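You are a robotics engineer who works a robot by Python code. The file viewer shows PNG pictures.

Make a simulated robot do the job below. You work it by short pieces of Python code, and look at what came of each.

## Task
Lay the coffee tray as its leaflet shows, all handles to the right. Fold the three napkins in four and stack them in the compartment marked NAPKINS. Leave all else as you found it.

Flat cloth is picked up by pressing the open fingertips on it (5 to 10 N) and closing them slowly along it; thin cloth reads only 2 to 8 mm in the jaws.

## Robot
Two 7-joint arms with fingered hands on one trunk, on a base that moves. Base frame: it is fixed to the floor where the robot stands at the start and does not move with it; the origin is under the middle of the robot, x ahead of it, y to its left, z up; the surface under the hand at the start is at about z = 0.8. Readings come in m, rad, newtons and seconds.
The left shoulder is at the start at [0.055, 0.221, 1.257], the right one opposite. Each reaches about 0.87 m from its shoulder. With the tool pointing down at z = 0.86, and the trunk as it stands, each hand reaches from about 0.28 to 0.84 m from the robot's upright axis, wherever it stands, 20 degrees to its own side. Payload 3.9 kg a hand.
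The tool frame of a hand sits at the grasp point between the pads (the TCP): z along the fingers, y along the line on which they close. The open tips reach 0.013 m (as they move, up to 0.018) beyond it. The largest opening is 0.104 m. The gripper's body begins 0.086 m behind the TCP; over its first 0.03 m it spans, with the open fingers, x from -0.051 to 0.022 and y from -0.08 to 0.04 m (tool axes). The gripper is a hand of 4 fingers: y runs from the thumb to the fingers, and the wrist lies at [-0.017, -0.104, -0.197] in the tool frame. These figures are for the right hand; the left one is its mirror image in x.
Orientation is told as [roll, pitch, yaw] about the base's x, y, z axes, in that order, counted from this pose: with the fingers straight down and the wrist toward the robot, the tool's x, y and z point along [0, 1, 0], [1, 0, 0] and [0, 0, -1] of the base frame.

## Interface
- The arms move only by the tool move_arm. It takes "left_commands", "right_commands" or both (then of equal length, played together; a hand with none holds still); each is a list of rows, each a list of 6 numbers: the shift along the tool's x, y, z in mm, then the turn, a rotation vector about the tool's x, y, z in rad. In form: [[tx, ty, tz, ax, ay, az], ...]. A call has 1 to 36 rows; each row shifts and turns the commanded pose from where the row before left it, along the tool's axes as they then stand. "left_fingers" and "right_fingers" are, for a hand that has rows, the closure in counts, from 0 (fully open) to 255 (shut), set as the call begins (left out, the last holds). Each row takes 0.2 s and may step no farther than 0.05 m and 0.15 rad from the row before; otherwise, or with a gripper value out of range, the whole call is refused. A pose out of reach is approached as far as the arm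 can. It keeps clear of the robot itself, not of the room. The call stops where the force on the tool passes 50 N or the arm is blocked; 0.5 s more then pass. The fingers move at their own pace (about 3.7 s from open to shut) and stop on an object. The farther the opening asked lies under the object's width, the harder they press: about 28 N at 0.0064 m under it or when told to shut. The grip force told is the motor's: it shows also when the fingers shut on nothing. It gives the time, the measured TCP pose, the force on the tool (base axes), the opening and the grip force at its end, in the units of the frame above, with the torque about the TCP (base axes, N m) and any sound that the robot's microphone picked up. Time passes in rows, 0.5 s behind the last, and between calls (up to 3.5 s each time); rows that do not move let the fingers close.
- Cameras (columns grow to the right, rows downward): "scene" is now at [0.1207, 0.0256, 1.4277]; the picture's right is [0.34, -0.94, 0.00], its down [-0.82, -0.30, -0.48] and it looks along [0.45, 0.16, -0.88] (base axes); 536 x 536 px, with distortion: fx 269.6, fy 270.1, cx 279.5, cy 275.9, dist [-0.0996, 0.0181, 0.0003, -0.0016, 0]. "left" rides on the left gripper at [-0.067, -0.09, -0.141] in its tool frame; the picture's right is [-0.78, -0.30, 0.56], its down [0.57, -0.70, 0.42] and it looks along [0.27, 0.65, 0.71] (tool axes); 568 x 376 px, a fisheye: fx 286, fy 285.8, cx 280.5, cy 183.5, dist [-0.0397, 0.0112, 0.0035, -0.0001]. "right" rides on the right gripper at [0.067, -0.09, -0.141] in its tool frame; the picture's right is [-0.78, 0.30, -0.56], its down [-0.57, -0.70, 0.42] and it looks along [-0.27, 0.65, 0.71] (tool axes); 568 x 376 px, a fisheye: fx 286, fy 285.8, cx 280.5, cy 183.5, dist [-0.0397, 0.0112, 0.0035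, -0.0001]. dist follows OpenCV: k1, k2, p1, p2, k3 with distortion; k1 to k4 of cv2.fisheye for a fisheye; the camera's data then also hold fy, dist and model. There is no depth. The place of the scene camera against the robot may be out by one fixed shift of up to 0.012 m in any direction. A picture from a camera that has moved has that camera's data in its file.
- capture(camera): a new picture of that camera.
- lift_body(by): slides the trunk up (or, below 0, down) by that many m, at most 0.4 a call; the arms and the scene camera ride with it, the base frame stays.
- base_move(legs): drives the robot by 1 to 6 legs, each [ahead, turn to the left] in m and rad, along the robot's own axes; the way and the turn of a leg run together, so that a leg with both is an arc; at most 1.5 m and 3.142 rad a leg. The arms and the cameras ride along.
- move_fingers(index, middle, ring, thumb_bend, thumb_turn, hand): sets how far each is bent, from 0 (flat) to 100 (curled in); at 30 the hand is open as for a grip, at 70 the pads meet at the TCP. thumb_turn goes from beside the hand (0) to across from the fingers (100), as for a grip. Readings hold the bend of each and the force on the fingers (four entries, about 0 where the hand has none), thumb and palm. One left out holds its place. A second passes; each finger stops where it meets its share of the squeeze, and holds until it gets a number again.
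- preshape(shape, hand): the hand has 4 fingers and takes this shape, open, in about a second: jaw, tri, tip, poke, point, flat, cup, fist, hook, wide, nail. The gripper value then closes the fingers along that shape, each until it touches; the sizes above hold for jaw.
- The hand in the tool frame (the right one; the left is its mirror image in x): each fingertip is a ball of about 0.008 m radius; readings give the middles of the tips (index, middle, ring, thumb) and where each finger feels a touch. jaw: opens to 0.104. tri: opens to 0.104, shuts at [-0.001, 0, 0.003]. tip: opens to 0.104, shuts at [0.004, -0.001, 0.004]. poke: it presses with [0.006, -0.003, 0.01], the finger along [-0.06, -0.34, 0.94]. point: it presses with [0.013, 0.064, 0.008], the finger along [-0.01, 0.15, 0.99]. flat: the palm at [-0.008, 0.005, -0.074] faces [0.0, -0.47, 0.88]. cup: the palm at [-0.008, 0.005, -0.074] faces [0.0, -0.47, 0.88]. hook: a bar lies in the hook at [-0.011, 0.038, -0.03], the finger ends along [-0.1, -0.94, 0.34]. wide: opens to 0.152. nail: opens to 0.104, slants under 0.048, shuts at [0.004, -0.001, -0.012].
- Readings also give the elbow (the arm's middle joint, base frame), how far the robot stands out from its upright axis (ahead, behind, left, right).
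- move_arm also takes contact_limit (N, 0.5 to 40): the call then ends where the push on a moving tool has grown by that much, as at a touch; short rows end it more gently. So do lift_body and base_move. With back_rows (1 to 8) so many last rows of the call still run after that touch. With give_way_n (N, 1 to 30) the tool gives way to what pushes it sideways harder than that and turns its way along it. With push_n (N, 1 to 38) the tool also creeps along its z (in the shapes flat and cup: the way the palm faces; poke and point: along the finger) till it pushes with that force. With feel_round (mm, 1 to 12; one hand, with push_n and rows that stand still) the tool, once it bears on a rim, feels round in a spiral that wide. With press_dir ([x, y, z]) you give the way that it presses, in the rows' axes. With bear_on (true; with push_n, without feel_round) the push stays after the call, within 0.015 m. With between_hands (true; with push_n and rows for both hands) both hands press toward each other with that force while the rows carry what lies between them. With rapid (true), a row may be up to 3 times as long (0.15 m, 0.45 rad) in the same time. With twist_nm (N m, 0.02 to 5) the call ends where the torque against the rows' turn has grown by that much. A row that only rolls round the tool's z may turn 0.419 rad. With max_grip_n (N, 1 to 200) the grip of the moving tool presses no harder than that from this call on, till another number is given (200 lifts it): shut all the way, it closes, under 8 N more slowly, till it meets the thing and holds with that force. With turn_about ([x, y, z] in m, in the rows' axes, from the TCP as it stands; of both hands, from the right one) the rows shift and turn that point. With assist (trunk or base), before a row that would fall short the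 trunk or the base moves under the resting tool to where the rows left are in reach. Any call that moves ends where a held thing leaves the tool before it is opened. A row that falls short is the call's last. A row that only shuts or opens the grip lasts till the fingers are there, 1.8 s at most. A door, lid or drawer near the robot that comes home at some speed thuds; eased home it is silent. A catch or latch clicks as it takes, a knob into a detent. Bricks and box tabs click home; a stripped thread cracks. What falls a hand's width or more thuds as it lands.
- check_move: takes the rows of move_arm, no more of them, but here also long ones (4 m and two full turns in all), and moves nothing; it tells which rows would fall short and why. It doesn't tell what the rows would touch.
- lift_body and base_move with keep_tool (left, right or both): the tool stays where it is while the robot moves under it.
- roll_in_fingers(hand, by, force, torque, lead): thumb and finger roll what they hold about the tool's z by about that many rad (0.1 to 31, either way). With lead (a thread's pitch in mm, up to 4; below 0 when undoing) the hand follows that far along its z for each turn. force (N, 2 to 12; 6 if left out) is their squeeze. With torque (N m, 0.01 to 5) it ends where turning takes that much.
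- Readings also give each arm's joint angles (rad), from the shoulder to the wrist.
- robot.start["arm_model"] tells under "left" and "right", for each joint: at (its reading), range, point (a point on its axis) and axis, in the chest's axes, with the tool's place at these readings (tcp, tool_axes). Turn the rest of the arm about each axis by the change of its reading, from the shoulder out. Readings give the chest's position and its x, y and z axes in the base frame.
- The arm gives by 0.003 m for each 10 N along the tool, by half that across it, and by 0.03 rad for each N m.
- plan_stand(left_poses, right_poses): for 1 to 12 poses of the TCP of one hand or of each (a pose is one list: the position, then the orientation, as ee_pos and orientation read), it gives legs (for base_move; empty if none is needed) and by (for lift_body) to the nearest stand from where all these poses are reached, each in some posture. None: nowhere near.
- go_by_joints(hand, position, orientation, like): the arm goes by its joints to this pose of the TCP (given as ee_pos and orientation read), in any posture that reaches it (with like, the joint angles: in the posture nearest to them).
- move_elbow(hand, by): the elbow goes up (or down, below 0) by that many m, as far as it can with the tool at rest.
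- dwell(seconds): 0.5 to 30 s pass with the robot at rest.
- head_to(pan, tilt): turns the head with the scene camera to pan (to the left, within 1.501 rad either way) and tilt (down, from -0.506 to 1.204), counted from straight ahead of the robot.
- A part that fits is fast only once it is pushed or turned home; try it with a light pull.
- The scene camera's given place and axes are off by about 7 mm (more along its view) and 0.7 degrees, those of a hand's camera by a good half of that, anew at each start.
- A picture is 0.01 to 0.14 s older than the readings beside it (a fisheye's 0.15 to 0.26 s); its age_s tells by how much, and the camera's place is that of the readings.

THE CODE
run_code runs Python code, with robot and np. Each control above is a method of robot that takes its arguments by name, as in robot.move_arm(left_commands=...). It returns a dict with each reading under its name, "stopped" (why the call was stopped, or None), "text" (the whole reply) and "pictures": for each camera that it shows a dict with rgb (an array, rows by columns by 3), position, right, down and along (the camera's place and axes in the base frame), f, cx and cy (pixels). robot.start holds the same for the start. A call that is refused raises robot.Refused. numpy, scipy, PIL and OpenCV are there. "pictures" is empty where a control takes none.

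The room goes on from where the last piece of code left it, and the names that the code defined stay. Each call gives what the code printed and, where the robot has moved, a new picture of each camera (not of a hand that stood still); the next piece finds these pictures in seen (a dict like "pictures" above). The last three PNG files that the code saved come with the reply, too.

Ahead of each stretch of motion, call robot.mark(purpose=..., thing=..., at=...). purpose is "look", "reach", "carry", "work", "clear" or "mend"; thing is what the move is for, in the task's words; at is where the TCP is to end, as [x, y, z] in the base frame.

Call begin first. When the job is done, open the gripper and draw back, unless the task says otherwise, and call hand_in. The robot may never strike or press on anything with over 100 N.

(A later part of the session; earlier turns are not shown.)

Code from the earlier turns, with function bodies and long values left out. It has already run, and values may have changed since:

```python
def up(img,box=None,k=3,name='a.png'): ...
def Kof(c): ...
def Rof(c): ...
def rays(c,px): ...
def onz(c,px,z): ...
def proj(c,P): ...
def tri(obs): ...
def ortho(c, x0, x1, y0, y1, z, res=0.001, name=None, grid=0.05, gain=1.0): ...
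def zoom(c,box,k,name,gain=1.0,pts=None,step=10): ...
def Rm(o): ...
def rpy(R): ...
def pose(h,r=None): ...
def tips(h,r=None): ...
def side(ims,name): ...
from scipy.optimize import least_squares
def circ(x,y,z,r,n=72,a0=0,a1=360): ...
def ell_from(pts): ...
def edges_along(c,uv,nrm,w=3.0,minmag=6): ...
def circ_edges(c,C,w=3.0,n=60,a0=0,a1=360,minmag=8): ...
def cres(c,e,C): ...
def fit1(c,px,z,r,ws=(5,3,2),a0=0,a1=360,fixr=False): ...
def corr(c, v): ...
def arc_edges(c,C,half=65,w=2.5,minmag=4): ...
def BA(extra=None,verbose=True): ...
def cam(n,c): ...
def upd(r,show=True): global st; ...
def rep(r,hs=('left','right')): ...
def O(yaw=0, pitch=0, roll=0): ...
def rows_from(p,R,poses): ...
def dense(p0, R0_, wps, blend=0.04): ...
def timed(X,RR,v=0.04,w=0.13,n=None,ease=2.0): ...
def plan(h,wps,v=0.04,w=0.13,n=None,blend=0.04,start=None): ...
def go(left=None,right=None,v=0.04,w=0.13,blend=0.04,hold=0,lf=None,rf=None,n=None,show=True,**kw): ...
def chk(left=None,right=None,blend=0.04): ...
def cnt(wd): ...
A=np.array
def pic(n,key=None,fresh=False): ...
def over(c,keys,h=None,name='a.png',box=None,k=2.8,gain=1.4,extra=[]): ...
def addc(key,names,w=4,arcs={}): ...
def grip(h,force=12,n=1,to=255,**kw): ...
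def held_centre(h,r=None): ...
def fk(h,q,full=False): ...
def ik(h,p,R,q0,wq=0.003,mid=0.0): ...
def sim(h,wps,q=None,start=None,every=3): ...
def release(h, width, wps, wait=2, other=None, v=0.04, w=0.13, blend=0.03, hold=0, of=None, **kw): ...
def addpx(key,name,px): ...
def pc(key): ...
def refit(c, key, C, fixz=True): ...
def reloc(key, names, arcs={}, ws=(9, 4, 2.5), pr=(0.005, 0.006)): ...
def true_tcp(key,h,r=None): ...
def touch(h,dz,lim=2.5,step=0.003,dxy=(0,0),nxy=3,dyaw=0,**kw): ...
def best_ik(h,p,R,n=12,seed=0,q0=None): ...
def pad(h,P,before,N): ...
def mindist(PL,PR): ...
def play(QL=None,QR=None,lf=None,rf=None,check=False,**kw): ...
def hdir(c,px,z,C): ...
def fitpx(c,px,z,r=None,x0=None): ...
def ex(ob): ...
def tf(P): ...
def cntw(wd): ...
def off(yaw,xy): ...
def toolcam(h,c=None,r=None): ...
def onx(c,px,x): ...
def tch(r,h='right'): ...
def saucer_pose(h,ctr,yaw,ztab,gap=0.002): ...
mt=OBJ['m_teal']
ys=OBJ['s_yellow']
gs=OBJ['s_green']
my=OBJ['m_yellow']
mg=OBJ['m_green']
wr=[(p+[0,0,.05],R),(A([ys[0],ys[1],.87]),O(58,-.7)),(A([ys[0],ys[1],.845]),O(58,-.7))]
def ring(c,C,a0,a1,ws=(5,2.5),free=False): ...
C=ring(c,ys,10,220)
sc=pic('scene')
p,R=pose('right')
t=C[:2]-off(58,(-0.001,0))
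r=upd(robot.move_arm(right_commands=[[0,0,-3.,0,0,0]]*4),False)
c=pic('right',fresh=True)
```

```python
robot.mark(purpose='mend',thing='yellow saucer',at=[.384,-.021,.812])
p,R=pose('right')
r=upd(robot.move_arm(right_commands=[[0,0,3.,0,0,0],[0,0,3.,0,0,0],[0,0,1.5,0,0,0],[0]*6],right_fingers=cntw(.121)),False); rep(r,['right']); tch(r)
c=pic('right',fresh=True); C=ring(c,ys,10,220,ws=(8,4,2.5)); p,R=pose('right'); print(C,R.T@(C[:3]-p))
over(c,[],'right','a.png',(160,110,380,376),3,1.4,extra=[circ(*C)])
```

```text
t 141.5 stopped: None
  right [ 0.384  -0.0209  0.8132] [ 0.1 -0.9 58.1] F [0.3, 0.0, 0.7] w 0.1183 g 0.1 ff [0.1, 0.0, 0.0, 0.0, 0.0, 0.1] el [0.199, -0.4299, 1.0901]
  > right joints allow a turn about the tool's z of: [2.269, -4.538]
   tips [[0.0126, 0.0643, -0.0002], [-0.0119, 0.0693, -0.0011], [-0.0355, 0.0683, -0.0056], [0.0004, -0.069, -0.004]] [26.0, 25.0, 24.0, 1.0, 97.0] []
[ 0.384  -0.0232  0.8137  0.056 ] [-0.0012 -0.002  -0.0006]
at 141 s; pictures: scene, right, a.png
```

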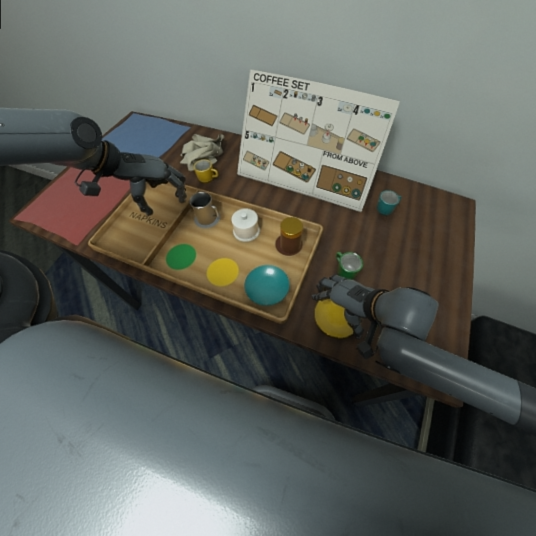

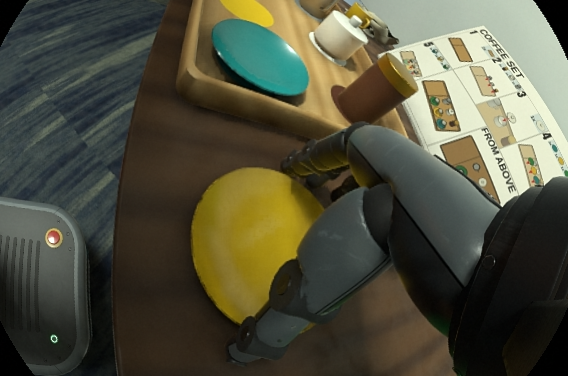

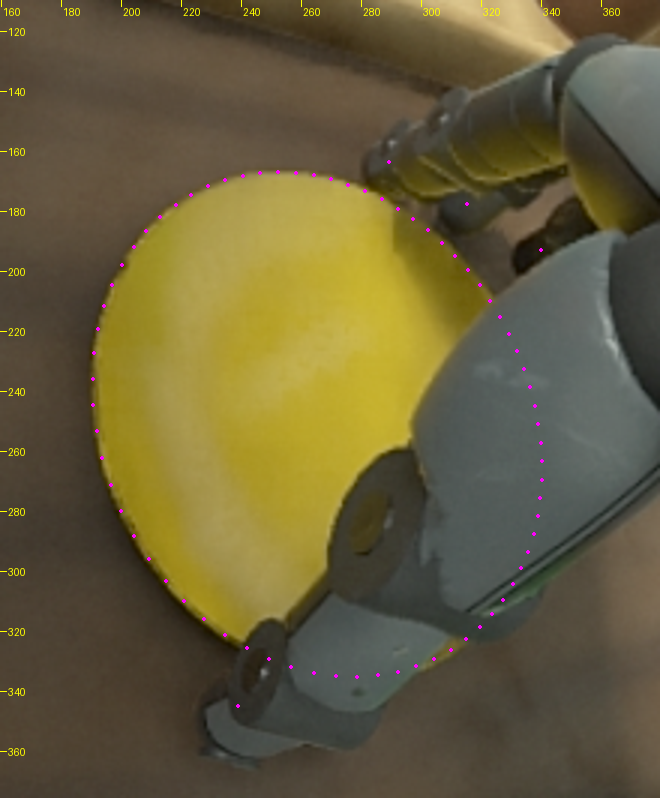

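```python
r=upd(robot.move_arm(right_commands=[[5.5,-3.5,1.2,0,0,0]]),False)
r=upd(robot.move_arm(right_commands=[[0]*6]*10,right_fingers=255,max_grip_n=3.5),False); rep(r,['right']); tch(r)
robot.mark(purpose='carry',thing='yellow saucer',at=[my[0],my[1],.817])
r=upd(robot.move_arm(right_commands=[[0,0,-3.,0,0,0]]*4),False); rep(r,['right']); tch(r)
c=pic('right',fresh=True); zoom(c,(180,110,380,376),3,'a.png',1.6,proj(c,tips('right')))
```

```text
t 145.2 stopped: None
  right [ 0.3772 -0.0212  0.8126] [ 0.1 -1.1 58.1] F [-0.2, -1.0, 3.0] w 0.1065 g 4.0 ff [3.7, 2.0, 0.1, 0.0, 5.5, 0.0] el [0.1939, -0.4312, 1.0881]
  > right joints allow a turn about the tool's z of: [2.269, -4.712]
   tips [[0.0119, 0.0575, 0.003], [-0.0112, 0.0544, 0.0046], [-0.0335, 0.0511, -0.0008], [0.0001, -0.0658, -0.0016]] [31.0, 34.0, 37.0, 12.0, 97.0] ['right_touch: [[0.011, 0.0485, -0.0037], [-0.0105, 0.0543, 0.0052], -, [0.0004, -0.0593, -0.0046]]']
t 146.4 stopped: None
  right [ 0.3773 -0.0213  0.8239] [ 0.  -0.9 58.1] F [0.5, 0.0, -1.0] w 0.1064 g 3.2 ff [2.7, 1.7, 0.0, 0.1, 4.4, 0.1] el [0.1971, -0.434, 1.093]
  > right joints allow a turn about the tool's z of: [2.094, -4.538]
   tips [[0.0119, 0.0575, 0.003], [-0.0112, 0.0544, 0.0046], [-0.0335, 0.0511, -0.0008], [0.0001, -0.0658, -0.0016]] [31.0, 34.0, 37.0, 13.0, 98.0] ['right_touch: [[0.011, 0.0477, -0.0031], [-0.0115, 0.0515, -0.0013], -, [0.0014, -0.0588, -0.0039]]']
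at 146 s; pictures: scene, right, a.png
```

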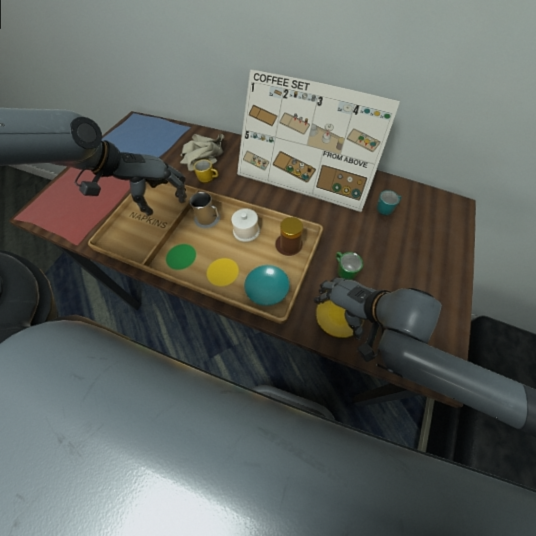

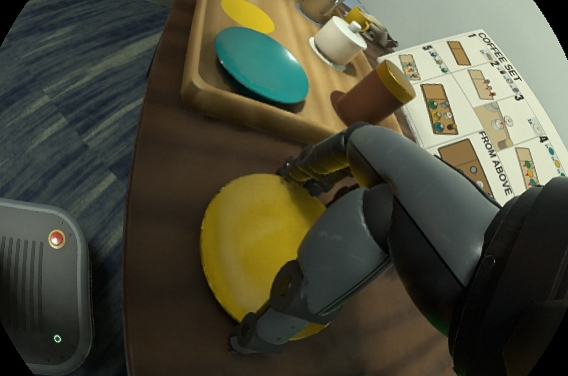

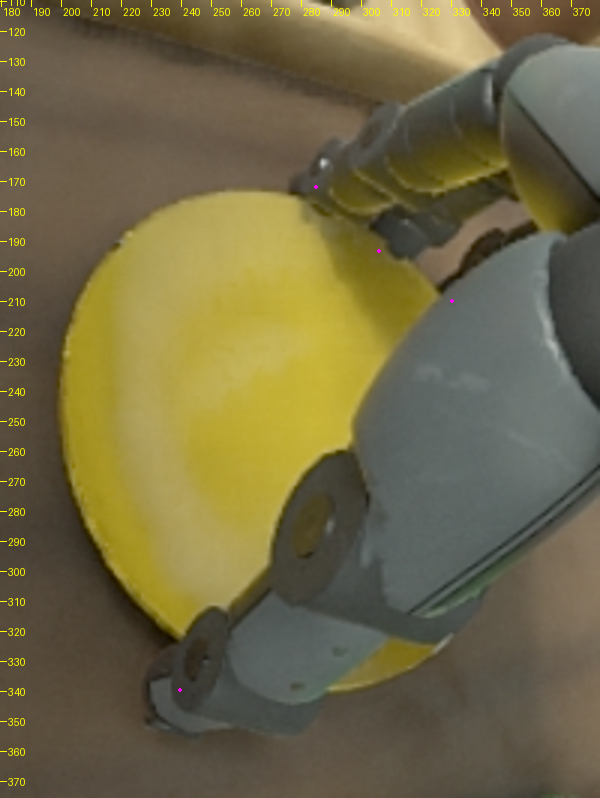

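```python
c1=pic('right',fresh=True); C1=ring(c1,[.3835,-.027,.826,.056],20,210,ws=(8,4,2.5),free=True)
r=upd(robot.dwell(seconds=1.0),False); tch(r)
c2=pic('right',fresh=True); C2=ring(c2,C1,20,210,ws=(3,2.5),free=True); p,R=pose('right'); print(C1,C2,R.T@(C2[:3]-p))
if abs(C2[2]-C1[2])<0.001 and r['right_force'][2]<-0.5:
    o=(R.T@(ring(c2,[C2[0],C2[1],p[2]+.003,.056],20,210)[:3]-p))[:2]; print(o)
    t=my[:2]-off(48,o)
    wr=[(A([p[0]+.003,p[1],.856]),O(57,-.9)),(A([t[0],t[1],.856]),O(48,-.9)),(A([t[0],t[1],.845]),O(48,-.9))]
    r=go(right=wr,v=0.028,w=0.08,blend=0.025,hold=1); tch(r)
    c=pic('right','R11',fresh=True); over(c,['m_green','m_grey'],'right','a.png',(80,0,420,376),4,1.2)
```

```text
tips [[0.0119, 0.0575, 0.003], [-0.0112, 0.0544, 0.0046], [-0.0335, 0.0511, -0.0008], [-0.001, -0.0652, -0.0022]] [31.0, 34.0, 37.0, 13.0, 98.0] ['right_touch: [[0.0108, 0.0479, -0.0033], [-0.0116, 0.0505, -0.002], -, [-0.0001, -0.059, -0.0034]]']
[ 0.3823 -0.0277  0.8245  0.056 ] [ 0.3826 -0.0276  0.8238  0.056 ] [-0.008  -0.0025 -0.0001]
[-0.0079 -0.0044]
t 151.0 stopped: None
  left [0.4392 0.4201 0.9699] [  0.    0.2 -34.7] F [-0.1, 0.0, 0.2] w 0.0619 g 0.0 ff [0.1, 0.1, 0.0, 0.0, 0.0, 0.1] el [0.0671, 0.4939, 1.3572]
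  right [0.3947 0.2937 0.8442] [ 0.1 -0.8 48.3] F [0.4, -0.3, -0.7] w 0.1053 g 3.1 ff [1.8, 2.0, 0.0, 0.1, 3.7, 0.0] el [0.287, -0.143, 1.0651]
  > right joints allow a turn about the tool's z of: [0.349, -1.396]
   tips [[0.0119, 0.0575, 0.003], [-0.011, 0.0556, 0.0035], [-0.0335, 0.0511, -0.0008], [-0.0002, -0.0664, -0.0025]] [32.0, 33.0, 37.0, 13.0, 97.0] ['right_touch: [[0.0111, 0.0489, -0.0021], [-0.012, 0.0508, -0.0023], -, [0.0012, -0.0592, -0.0037]]']
at 151 s; pictures: scene, right, a.png
```

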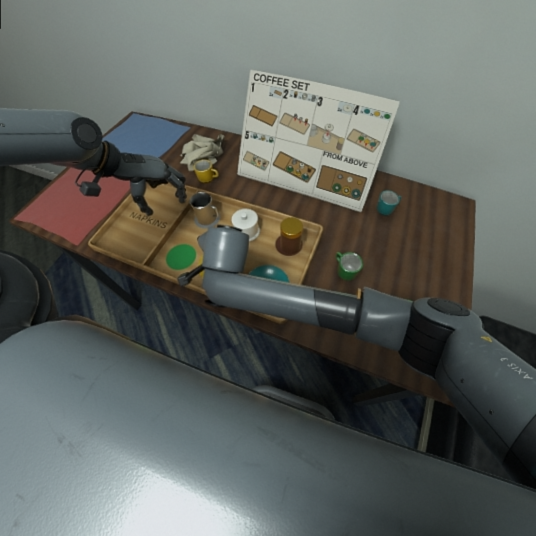

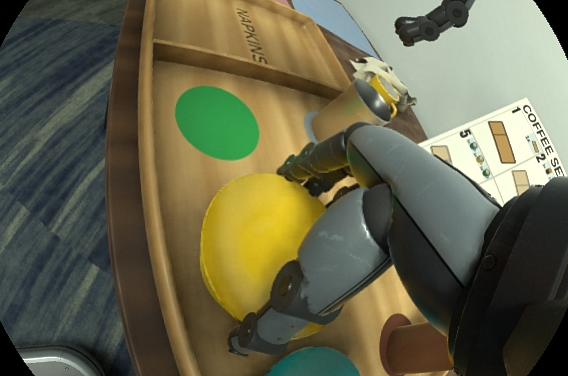

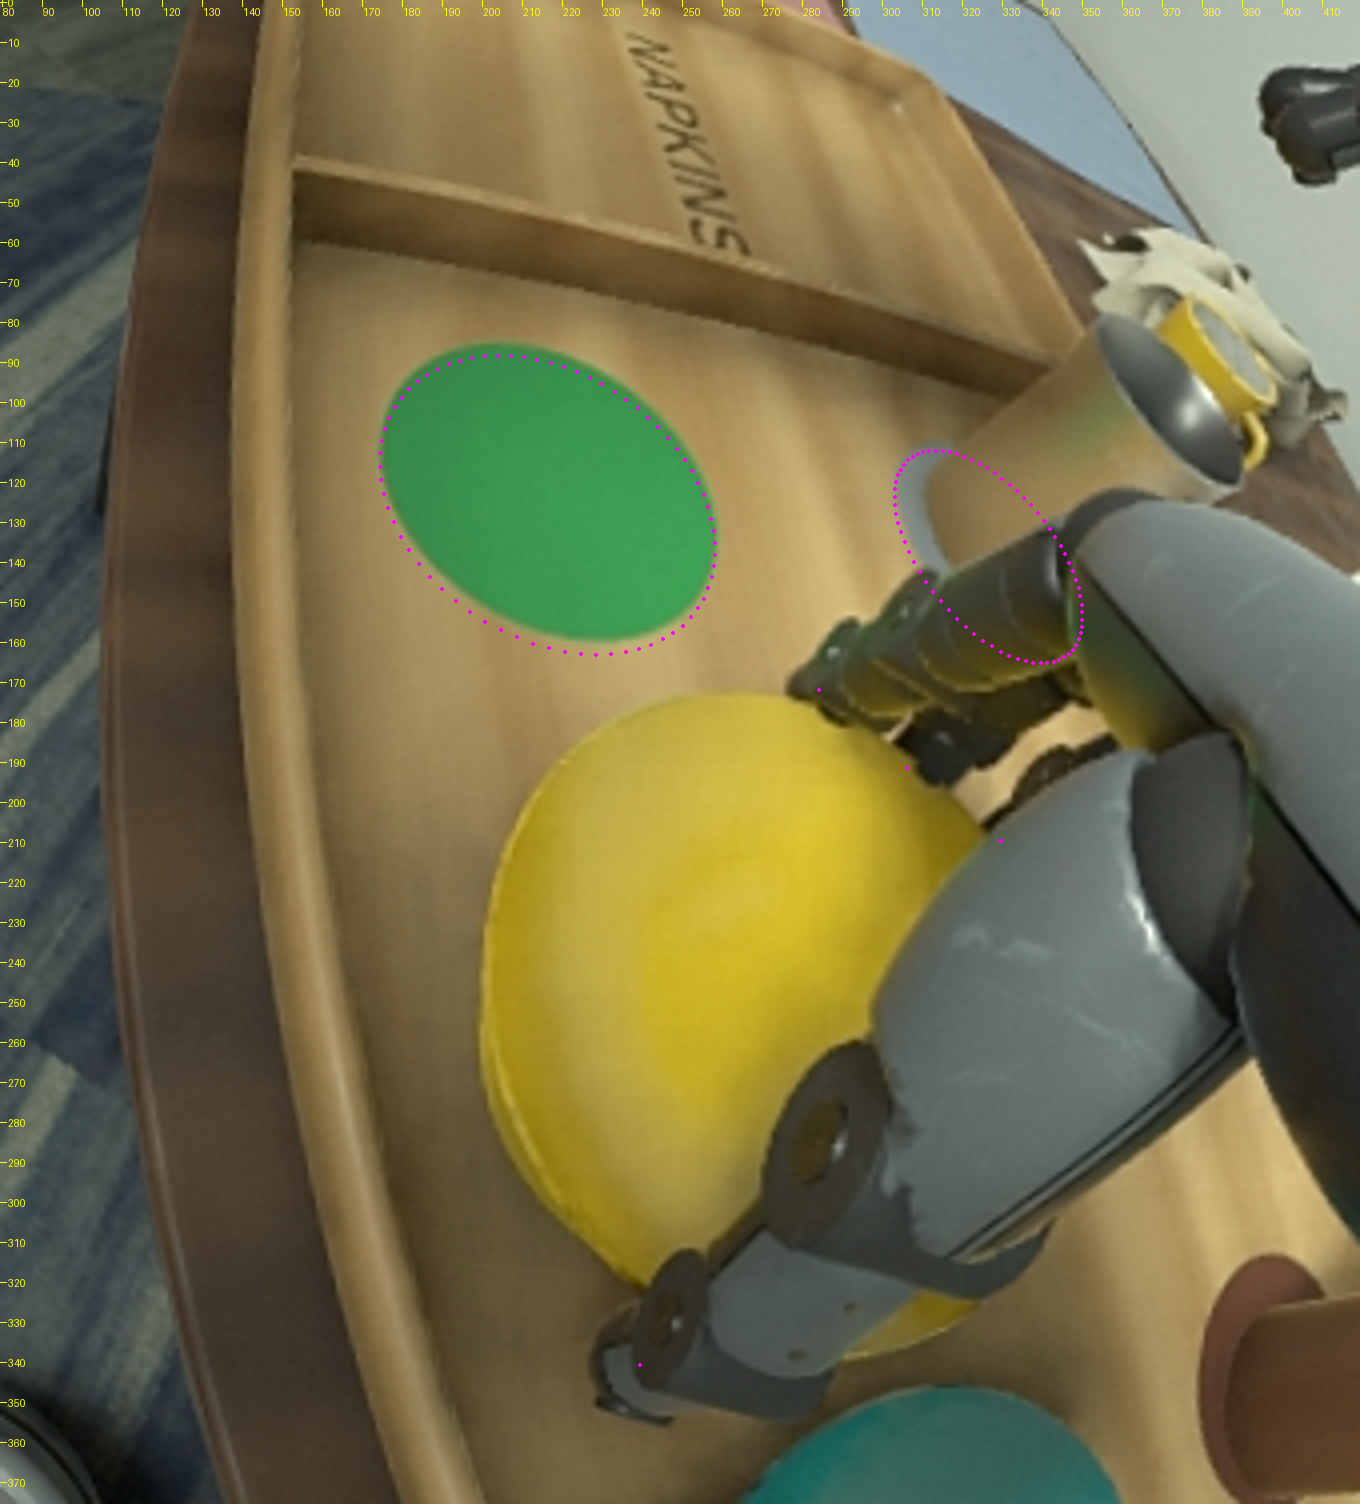

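```python
c11=reloc('R11',['m_green','m_brown'],arcs={'m_brown':(100,230)},ws=(6,3,2.5)); tt_=true_tcp('R11','right'); print(tt_)
rim=[(279,174),(262,172.5),(243,175.5),(223,187),(208,206),(201,232),(200.5,258),(207,283),(220,303),(238,319),(300,338),(318,330),(322,206)]
for z in(.843,.846,.849): print(z,fitpx(c11,rim,z))
C=fitpx(c11,rim,tt_[2]+.003)[0]; d=my[:2]-C[:2]; print(d,'thumb',tf(tips('right')[3]+tt_-pose('right')[0]))
r=touch('right',0.036,2.0,0.004,d); tch(r)
```

```text
R11 [-0.0002  0.0026  0.0013  0.0003 -0.0003 -0.0014] rms 0.060605631088053696
[0.3952 0.2919 0.842 ]
0.843 (array([0.3996, 0.2849, 0.056 ]), 0.0014)
0.846 (array([0.3972, 0.2845, 0.0548]), 0.0014)
0.849 (array([0.3948, 0.2842, 0.0536]), 0.0013)
[0.0001 0.0008] thumb [-0.0457  0.0838]
t 153.1 stopped: stopped in row 8 (right hand): the force on the tool changed by as much as was asked; the commanded pose now lies on the row's line, as far along as the tool got
  left [0.4391 0.4201 0.9699] [  0.    0.2 -34.7] F [0.1, -0.3, 0.1] w 0.0619 g 0.0 ff [0.1, 0.0, 0.1, 0.1, 0.0, 0.0] el [0.067, 0.4938, 1.358]
  right [0.3956 0.2945 0.819 ] [ 0.1 -0.9 48.3] F [0.3, -0.2, -0.1] w 0.1075 g 3.0 ff [1.9, 1.7, 0.1, 0.1, 3.4, 0.0] el [0.3088, -0.1359, 1.0939]
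  > right joints allow a turn about the tool's z of: [0.524, -0.698]
  > stopped in row 8 (right hand): the force on the tool changed by as much as was asked; the commanded pose now lies on the row's line, as far along as the tool got
   tips [[0.0119, 0.0575, 0.003], [-0.011, 0.0556, 0.0035], [-0.0335, 0.0511, -0.0008], [-0.0002, -0.0664, -0.0025]] [32.0, 33.0, 37.0, 13.0, 98.0] ['right_touch: [[0.0112, 0.0489, -0.0028], [-0.0117, 0.0527, -0.0027], -, [0.0005, -0.0588, -0.0045]]']
at 153 s; pictures: scene, right
```

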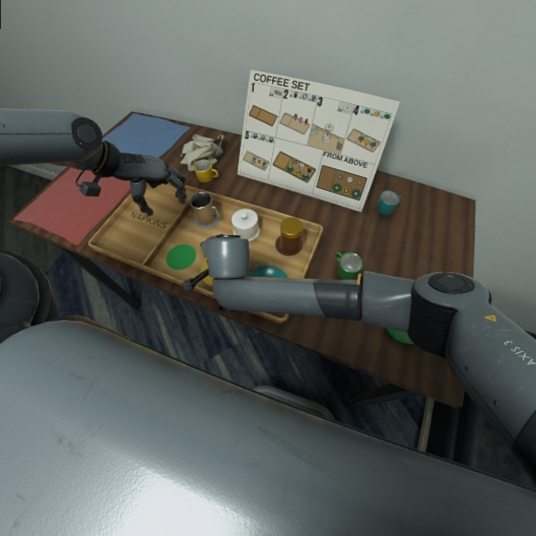

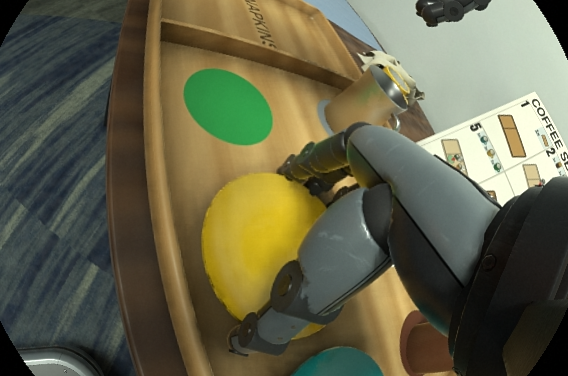

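```python
p,R=pose('right')
wr=[(p+[0,0,.11],R),(A([.43,-.05,.95]),O(30)),(A([.62,-.38,.96]),O(8))]
t=gs[:2]-off(-47,(0.006,0.0015))
wl=[(A([.42,.2,.95]),O(-42)),(A([t[0],t[1],.93]),O(-47,-.9)),(A([t[0],t[1],.845]),O(-47,-.9))]
PR=plan('right',wr); PL=plan('left',wl); N=max(3+len(PR),11+len(PL))+1
QR=pad('right',PR,3,N); QL=pad('left',PL,11,N); print(N,mindist(QL,QR)); r=play(QL,QR,check=True)
```

```text
32 [0.13 0.13 0.13 0.13 0.11 0.1  0.11 0.15 0.18 0.22 0.26 0.29 0.3  0.3  0.3  0.3  0.3  0.3  0.31 0.31 0.31 0.32 0.32 0.33 0.32 0.3  0.27 0.25 0.24 0.25 0.25
 0.25]
every row is in reach
left fingertips at the last pose, as now bent (base frame): [[0.435, -0.223, 0.841], [0.45, -0.208, 0.842], [0.433, -0.162, 0.899], [0.389, -0.159, 0.841]]
right fingertips at the last pose, as now bent (base frame): [[0.671, -0.361, 0.96], [0.673, -0.384, 0.959], [0.671, -0.408, 0.963], [0.551, -0.39, 0.965]]
at 153 s; pictures: scene
```

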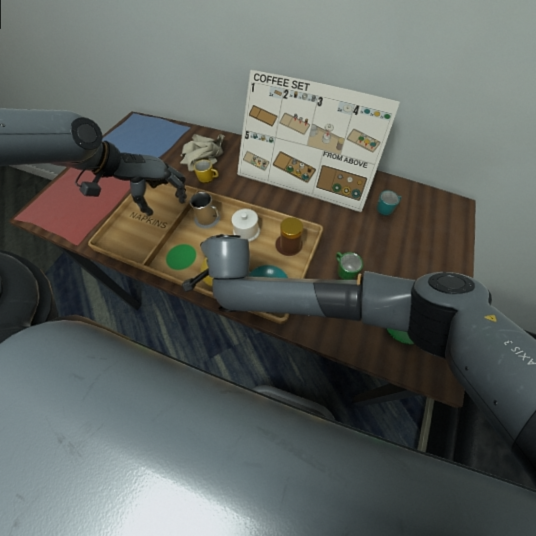

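```python
wr=[(p+[0,0,.05],R),(A([.40,.12,.905]),O(40)),(A([.45,-.12,.95]),O(28)),(A([.62,-.38,.96]),O(8))]
PR=plan('right',wr,blend=.025); N=max(3+len(PR),10+len(PL))+1
QR=pad('right',PR,3,N); QL=pad('left',PL,10,N); print(N,mindist(QL,QR))
robot.mark(purpose='reach',thing='green saucer',at=[t[0],t[1],.811])
r=upd(robot.preshape(shape='wide',hand='left'),False)
r=play(QL,QR,lf=cntw(.122),rf=cntw(.122)); tch(r,'left')
l=pic('left','L7',fresh=True); over(l,['s_green','gcup_top'],'left','a.png',(150,60,500,376),4,1.3)
```

```text
31 [0.13 0.13 0.13 0.13 0.11 0.14 0.17 0.21 0.24 0.27 0.3  0.31 0.31 0.31 0.31 0.31 0.31 0.31 0.31 0.32 0.32 0.32 0.33 0.32 0.3  0.27 0.25 0.24 0.25 0.25 0.25]
t 161.3 stopped: None
  left [ 0.4155 -0.1883  0.8447] [ -0.1  -0.7 -46.9] F [0.2, -0.2, 0.2] w 0.1219 g 0.0 ff [0.1, 0.0, 0.0, 0.0, 0.1, 0.0] el [0.344, 0.24, 1.1251]
  right [ 0.6163 -0.3813  0.9623] [0.  0.  7.9] F [0.3, -0.2, 0.3] w 0.1221 g 0.0 ff [0.0, 0.1, 0.0, 0.0, 0.0, 0.0] el [0.195, -0.489, 1.286]
  > left joints allow a turn about the tool's z of: [0.698, -1.396]
  > right joints allow a turn about the tool's z of: [2.967, -0.175]
   tips [[-0.0133, 0.0676, -0.0017], [0.0114, 0.0694, -0.0012], [0.0353, 0.07, -0.006], [0.0004, -0.0705, -0.0047]] [25.0, 25.0, 24.0, 0.0, 97.0] []
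at 161 s; pictures: scene, right, left, a.png
```

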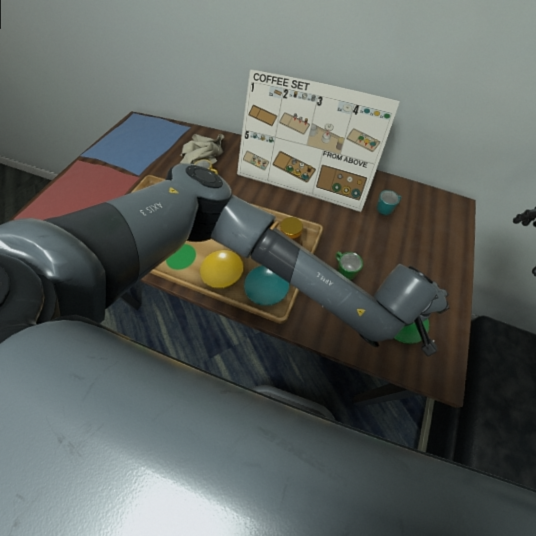

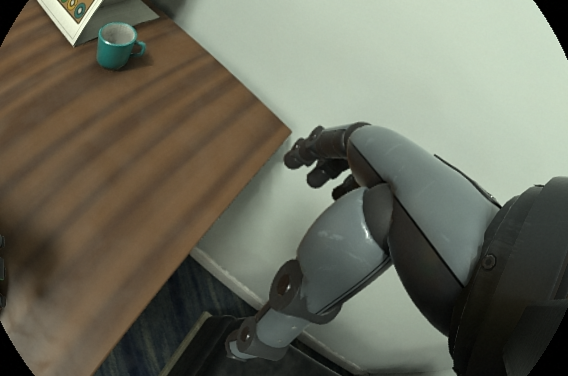

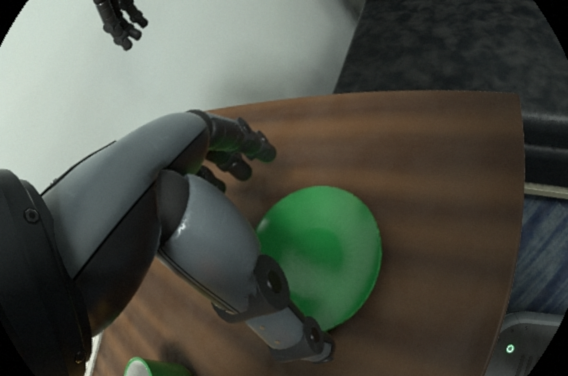

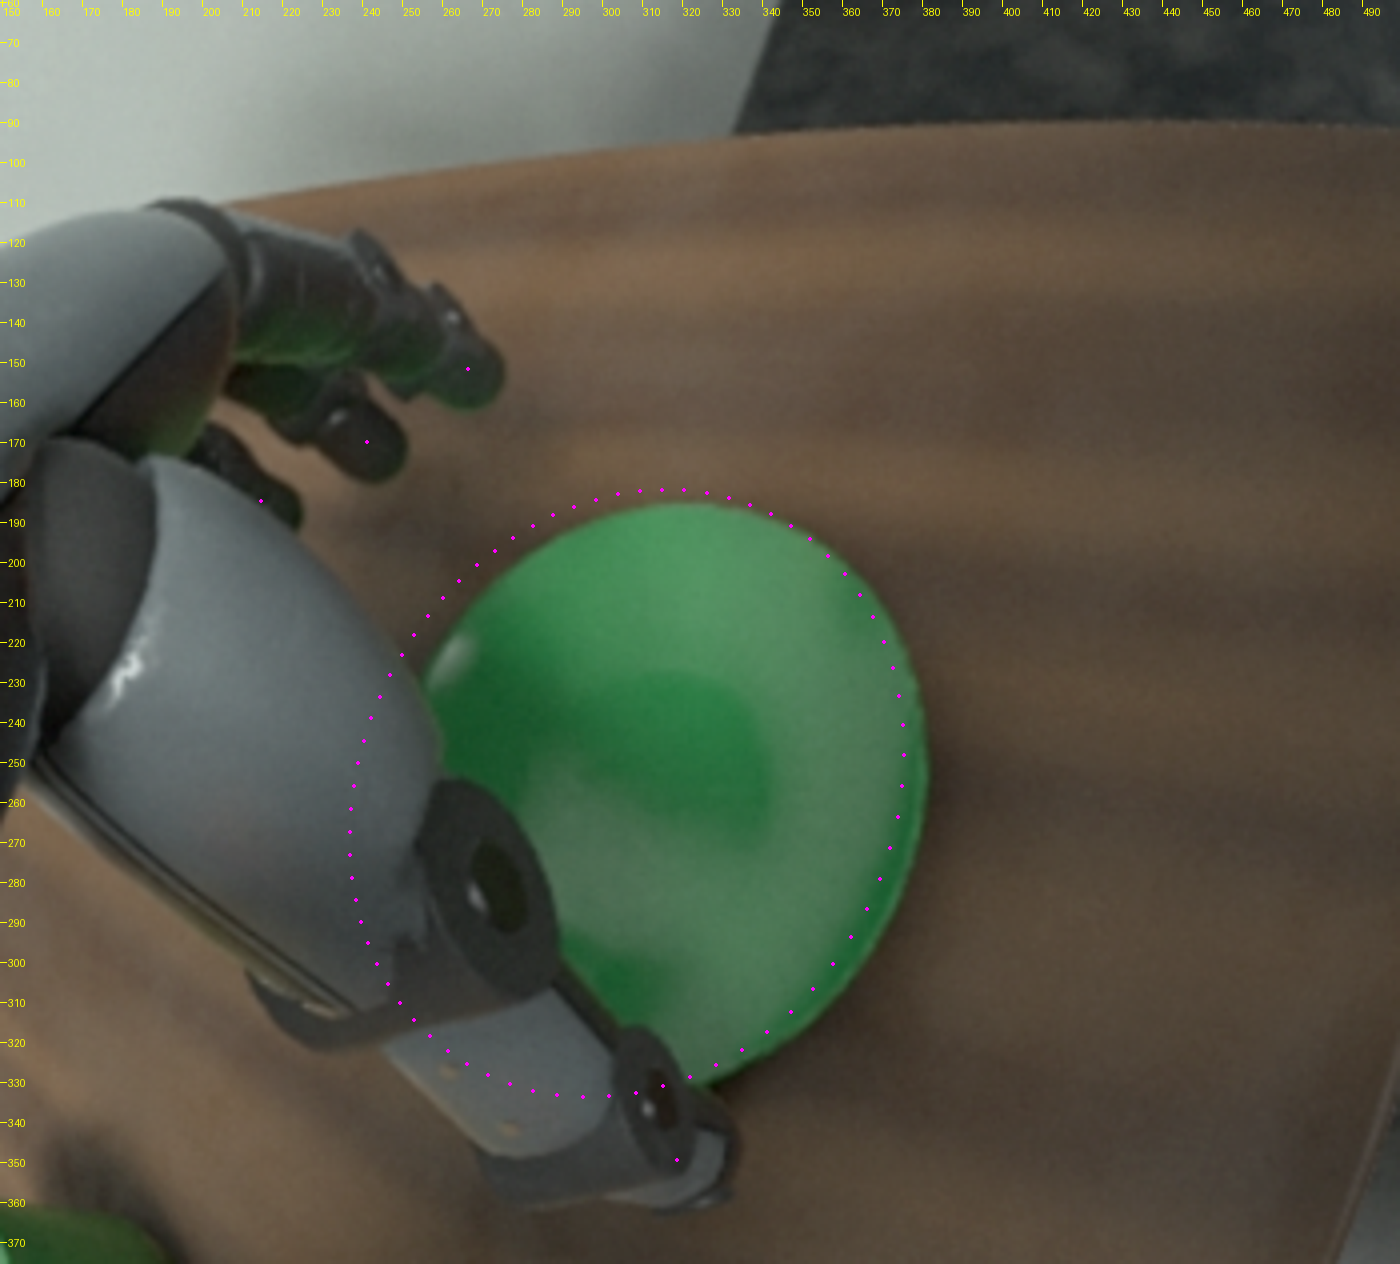

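```python
C=ring(l,gs,-250,-40,ws=(9,4,2.5),free=True); print(C)
p,R=pose('left'); t=C[:2]-off(-47,(0.005,0.0015))
r=touch('left',0.052,1.5,0.004,t-p[:2]); tch(r,'left'); print(tips('left'))
l=pic('left',fresh=True); C=ring(l,C,-250,-40,ws=(5,2.5),free=True); p,R=pose('left'); print(C,R.T@(C[:3]-p))
```

```text
[ 0.4196 -0.1849  0.8074  0.0558]
t 164.2 stopped: stopped in row 12 (left hand): the force on the tool changed by as much as was asked; the commanded pose now lies on the row's line, as far along as the tool got
  left [ 0.4165 -0.1872  0.8052] [ -0.1  -0.8 -46.9] F [0.4, -0.2, -0.1] w 0.1218 g 0.0 ff [0.1, 0.1, 0.1, 0.1, 0.1, 0.1] el [0.3312, 0.2361, 1.104]
  right [ 0.6163 -0.3813  0.9621] [0.  0.  7.9] F [0.4, -0.4, 0.7] w 0.1221 g 0.0 ff [0.0, 0.0, 0.1, 0.0, 0.0, 0.0] el [0.195, -0.489, 1.286]
  > left joints allow a turn about the tool's z of: [0.873, -1.222]
  > stopped in row 12 (left hand): the force on the tool changed by as much as was asked; the commanded pose now lies on the row's line, as far along as the tool got
   tips [[-0.0133, 0.0676, -0.0017], [0.0114, 0.0694, -0.0012], [0.0353, 0.07, -0.006], [0.0004, -0.0705, -0.0047]] [25.0, 25.0, 24.0, 0.0, 97.0] []
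[[ 0.4529 -0.2456  0.8079]
 [ 0.4722 -0.2301  0.8073]
 [ 0.49   -0.2142  0.8121]
 [ 0.3686 -0.1354  0.8089]]
[ 0.4198 -0.1846  0.8131  0.0558] [ 0.0041  0.0005 -0.0079]
at 164 s; pictures: scene, left
```

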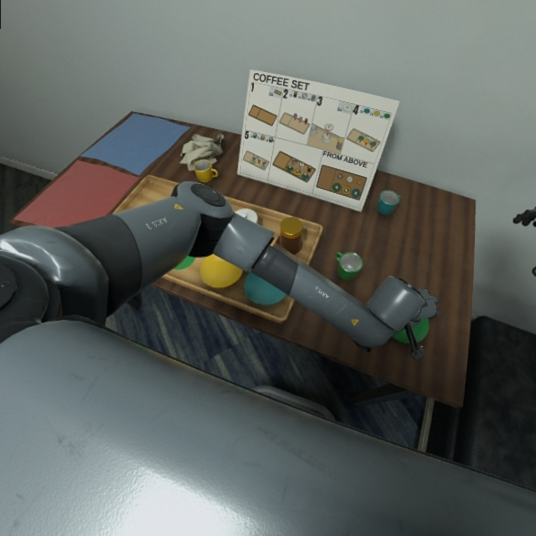

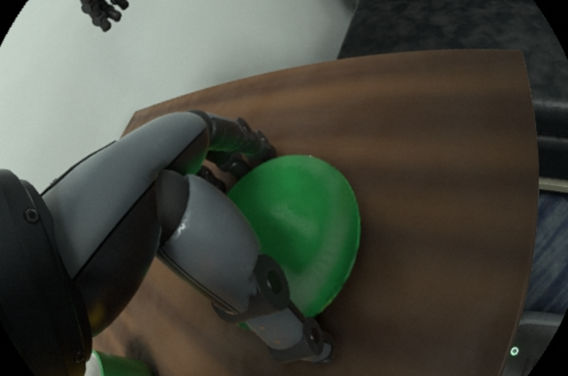

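```python
r=upd(robot.move_arm(left_commands=[[-1.0,0,-4.2,0,0,0]]+[[0]*6]*11,left_fingers=255,max_grip_n=3.5),False); rep(r,['left']); tch(r,'left')
robot.mark(purpose='carry',thing='green saucer',at=[mg[0],mg[1],.817])
r=upd(robot.move_arm(left_commands=[[0,0,-3.,0,0,0]]*4+[[0]*6]*3),False); rep(r,['left']); tch(r,'left')
l=pic('left',fresh=True); zoom(l,(190,110,390,376),3,'a.png',1.6,proj(l,tips('left')))
C2=ring(l,C+[0,0,.012,0],-250,-40,ws=(8,4,2.5),free=True); p,R=pose('left'); print(C2,R.T@(C2[:3]-p))
```

```text
t 166.9 stopped: None
  left [ 0.4152 -0.188   0.8103] [ -0.1  -1.  -46.9] F [0.3, -0.5, 2.7] w 0.108 g 3.5 ff [1.7, 4.0, 0.0, 0.1, 2.4, 0.1] el [0.3319, 0.2359, 1.105]
  > left joints allow a turn about the tool's z of: [0.873, -1.222]
   tips [[-0.0132, 0.0577, 0.0029], [0.011, 0.0572, 0.0029], [0.0342, 0.0527, 0.0005], [-0.0008, -0.0656, -0.0019]] [31.0, 33.0, 36.0, 13.0, 97.0] ['left_touch: [[-0.011, 0.0501, -0.0025], [0.0107, 0.0574, 0.0065], -, [-0.0005, -0.0579, -0.0053]]']
t 168.4 stopped: None
  left [ 0.4148 -0.1876  0.8209] [ -0.1  -0.8 -46.9] F [0.1, 0.3, -1.2] w 0.1098 g 2.7 ff [0.8, 2.1, 0.1, 0.0, 3.0, 0.0] el [0.3349, 0.238, 1.11]
  > left joints allow a turn about the tool's z of: [0.873, -1.396]
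   tips [[-0.0132, 0.0577, 0.0029], [0.0118, 0.056, 0.0043], [0.0342, 0.0527, 0.0005], [-0.0013, -0.065, -0.0016]] [32.0, 33.0, 36.0, 13.0, 97.0] ['left_touch: [[-0.0117, 0.0497, -0.0026], [0.0122, 0.052, -0.0032], -, [-0.0019, -0.0579, -0.004]]']
[ 0.4175 -0.1819  0.824   0.0558] [ 0.0059 -0.0022 -0.0031]
at 168 s; pictures: scene, left, a.png
```

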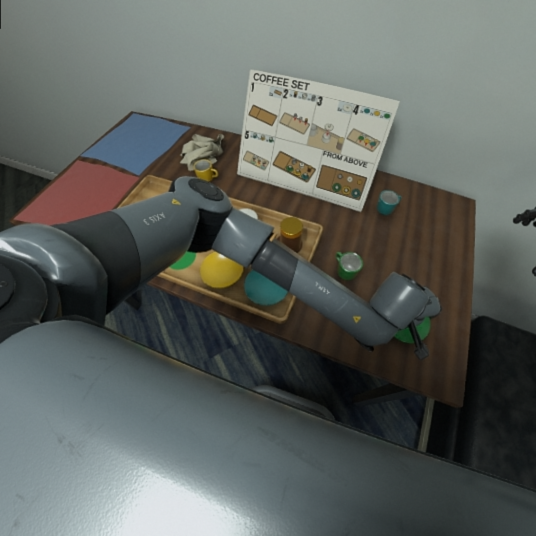

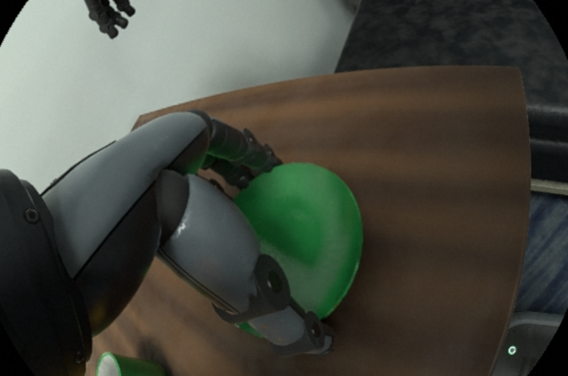

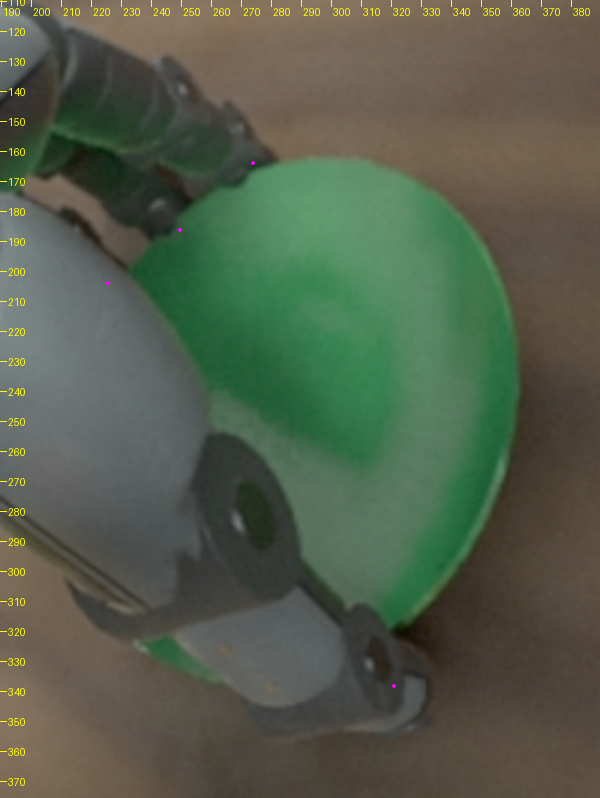

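```python
t=mg[:2]-off(-47,(0.006,-0.003))
wl=[(A([.40,-.175,.853]),O(-47,-.8)),(A([.382,-.02,.854]),O(-47,-.8)),(A([t[0],t[1],.854]),O(-47,-.8)),(A([t[0],t[1],.845]),O(-47,-.8))]
chk(left=wl,blend=.025)
r=go(left=wl,v=0.032,w=0.08,blend=0.025,hold=1,max_grip_n=4); tch(r,'left')
l=pic('left','L8',fresh=True); over(l,['m_grey','m_white','m_brown'],'left','a.png',(150,0,500,376),4,1.2,extra=[circ(my[0],my[1],.8195,.056)])
```

```text
18 every row is in reach
left fingertips at the last pose, as now bent (base frame): [[0.432, 0.357, 0.844], [0.447, 0.374, 0.843], [0.461, 0.393, 0.847], [0.356, 0.455, 0.847]]
t 173.3 stopped: None
  left [0.4008 0.407  0.8459] [  0.1  -1.  -47.2] F [0.0, 0.1, -1.0] w 0.1085 g 4.2 ff [0.7, 2.1, 0.1, 0.0, 2.9, 0.0] el [0.1131, 0.5069, 1.3049]
  right [ 0.6163 -0.3811  0.9623] [0.  0.  7.9] F [0.3, -0.4, 0.4] w 0.1221 g 0.0 ff [0.0, 0.0, 0.0, 0.0, 0.1, 0.1] el [0.195, -0.489, 1.286]
  > left joints allow a turn about the tool's z of: [5.76, -0.175]
   tips [[-0.0132, 0.0577, 0.0029], [0.0118, 0.056, 0.0043], [0.0342, 0.0527, 0.0005], [-0.0004, -0.0665, -0.0011]] [32.0, 33.0, 36.0, 16.0, 97.0] ['left_touch: [[-0.0106, 0.0495, -0.0037], [0.0128, 0.0518, -0.0027], -, [-0.0008, -0.0578, -0.0022]]']
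at 173 s; pictures: scene, left, a.png
```

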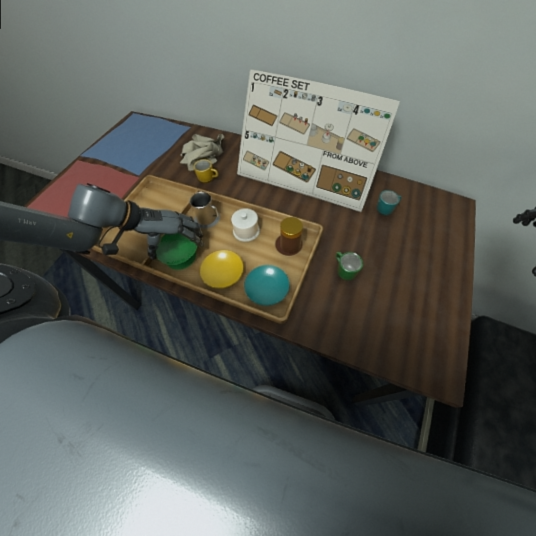

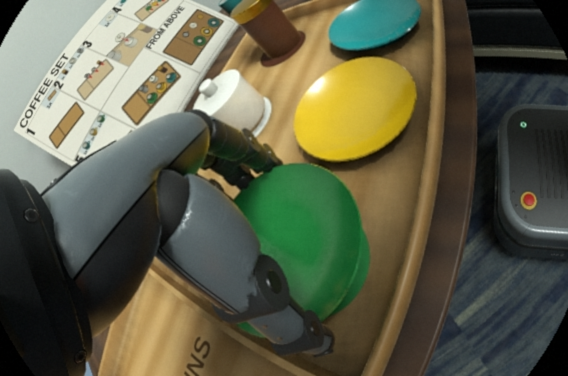

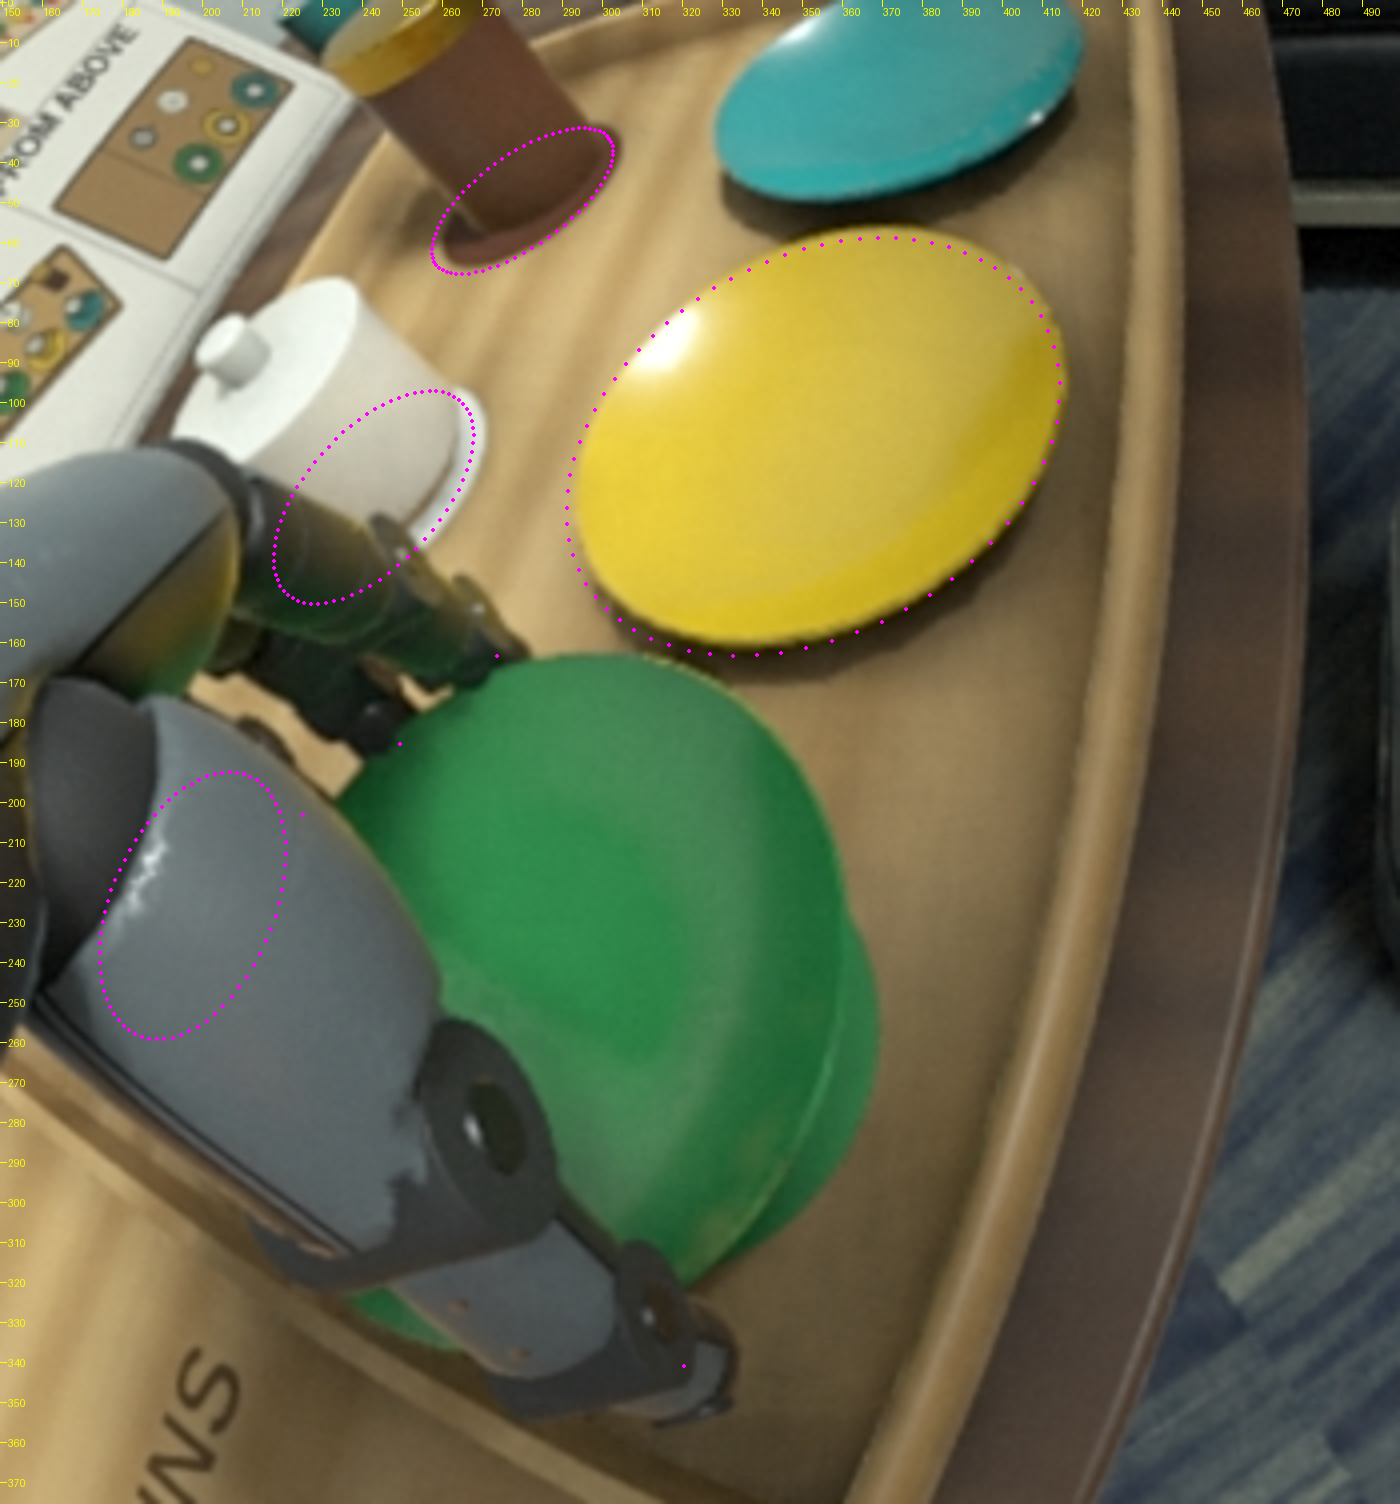

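```python
M=fitpx(l,[(364,235),(368,248),(368.5,264),(364,282),(355,297),(343,308),(331,315)],.8053,.0416)[0]
rim=[(281,164),(298,162.5),(316,165),(334,174),(349,190),(358,212),(360.5,236),(357,262),(348,285),(335,305),(322,319),(262,337),(245,333),(236,196),(248,182)]
for z in(.845,.849,.853): print(z,fitpx(l,rim,z))
C=fitpx(l,rim,.849)[0]; d=M[:2]-C[:2]; print(M,d)
d=np.clip(d,-.006,.006)
r=touch('left',0.04,2.0,0.004,d); tch(r,'left')
```

```text
0.845 (array([0.4069, 0.4124, 0.0571]), 0.0015)
0.849 (array([0.4036, 0.4129, 0.0554]), 0.0015)
0.853 (array([0.4003, 0.4134, 0.0537]), 0.0014)
[0.3992 0.4126 0.0416] [-0.0044 -0.0003]
t 175.6 stopped: stopped in row 9 (left hand): the force on the tool changed by as much as was asked; the commanded pose now lies on the row's line, as far along as the tool got
  left [0.397  0.4068 0.8179] [  0.2  -1.1 -47.1] F [0.2, 0.0, 0.4] w 0.1085 g 3.8 ff [0.8, 2.7, 0.0, 0.0, 2.6, 0.0] el [0.121, 0.508, 1.2878]
  right [ 0.6162 -0.381   0.9624] [0.  0.  7.9] F [0.5, -0.2, 0.5] w 0.1221 g 0.1 ff [0.1, 0.1, 0.0, 0.0, 0.1, 0.1] el [0.195, -0.489, 1.286]
  > left joints allow a turn about the tool's z of: [4.887, -0.175]
  > stopped in row 9 (left hand): the force on the tool changed by as much as was asked; the commanded pose now lies on the row's line, as far along as the tool got
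   tips [[-0.0132, 0.0577, 0.0029], [0.0118, 0.056, 0.0043], [0.0342, 0.0527, 0.0005], [-0.0004, -0.0665, -0.0011]] [32.0, 33.0, 36.0, 16.0, 97.0] ['left_touch: [[-0.011, 0.0493, -0.0034], [0.011, 0.0535, 0.001], -, [-0.0012, -0.0574, -0.0034]]']
at 176 s; pictures: scene, left
```

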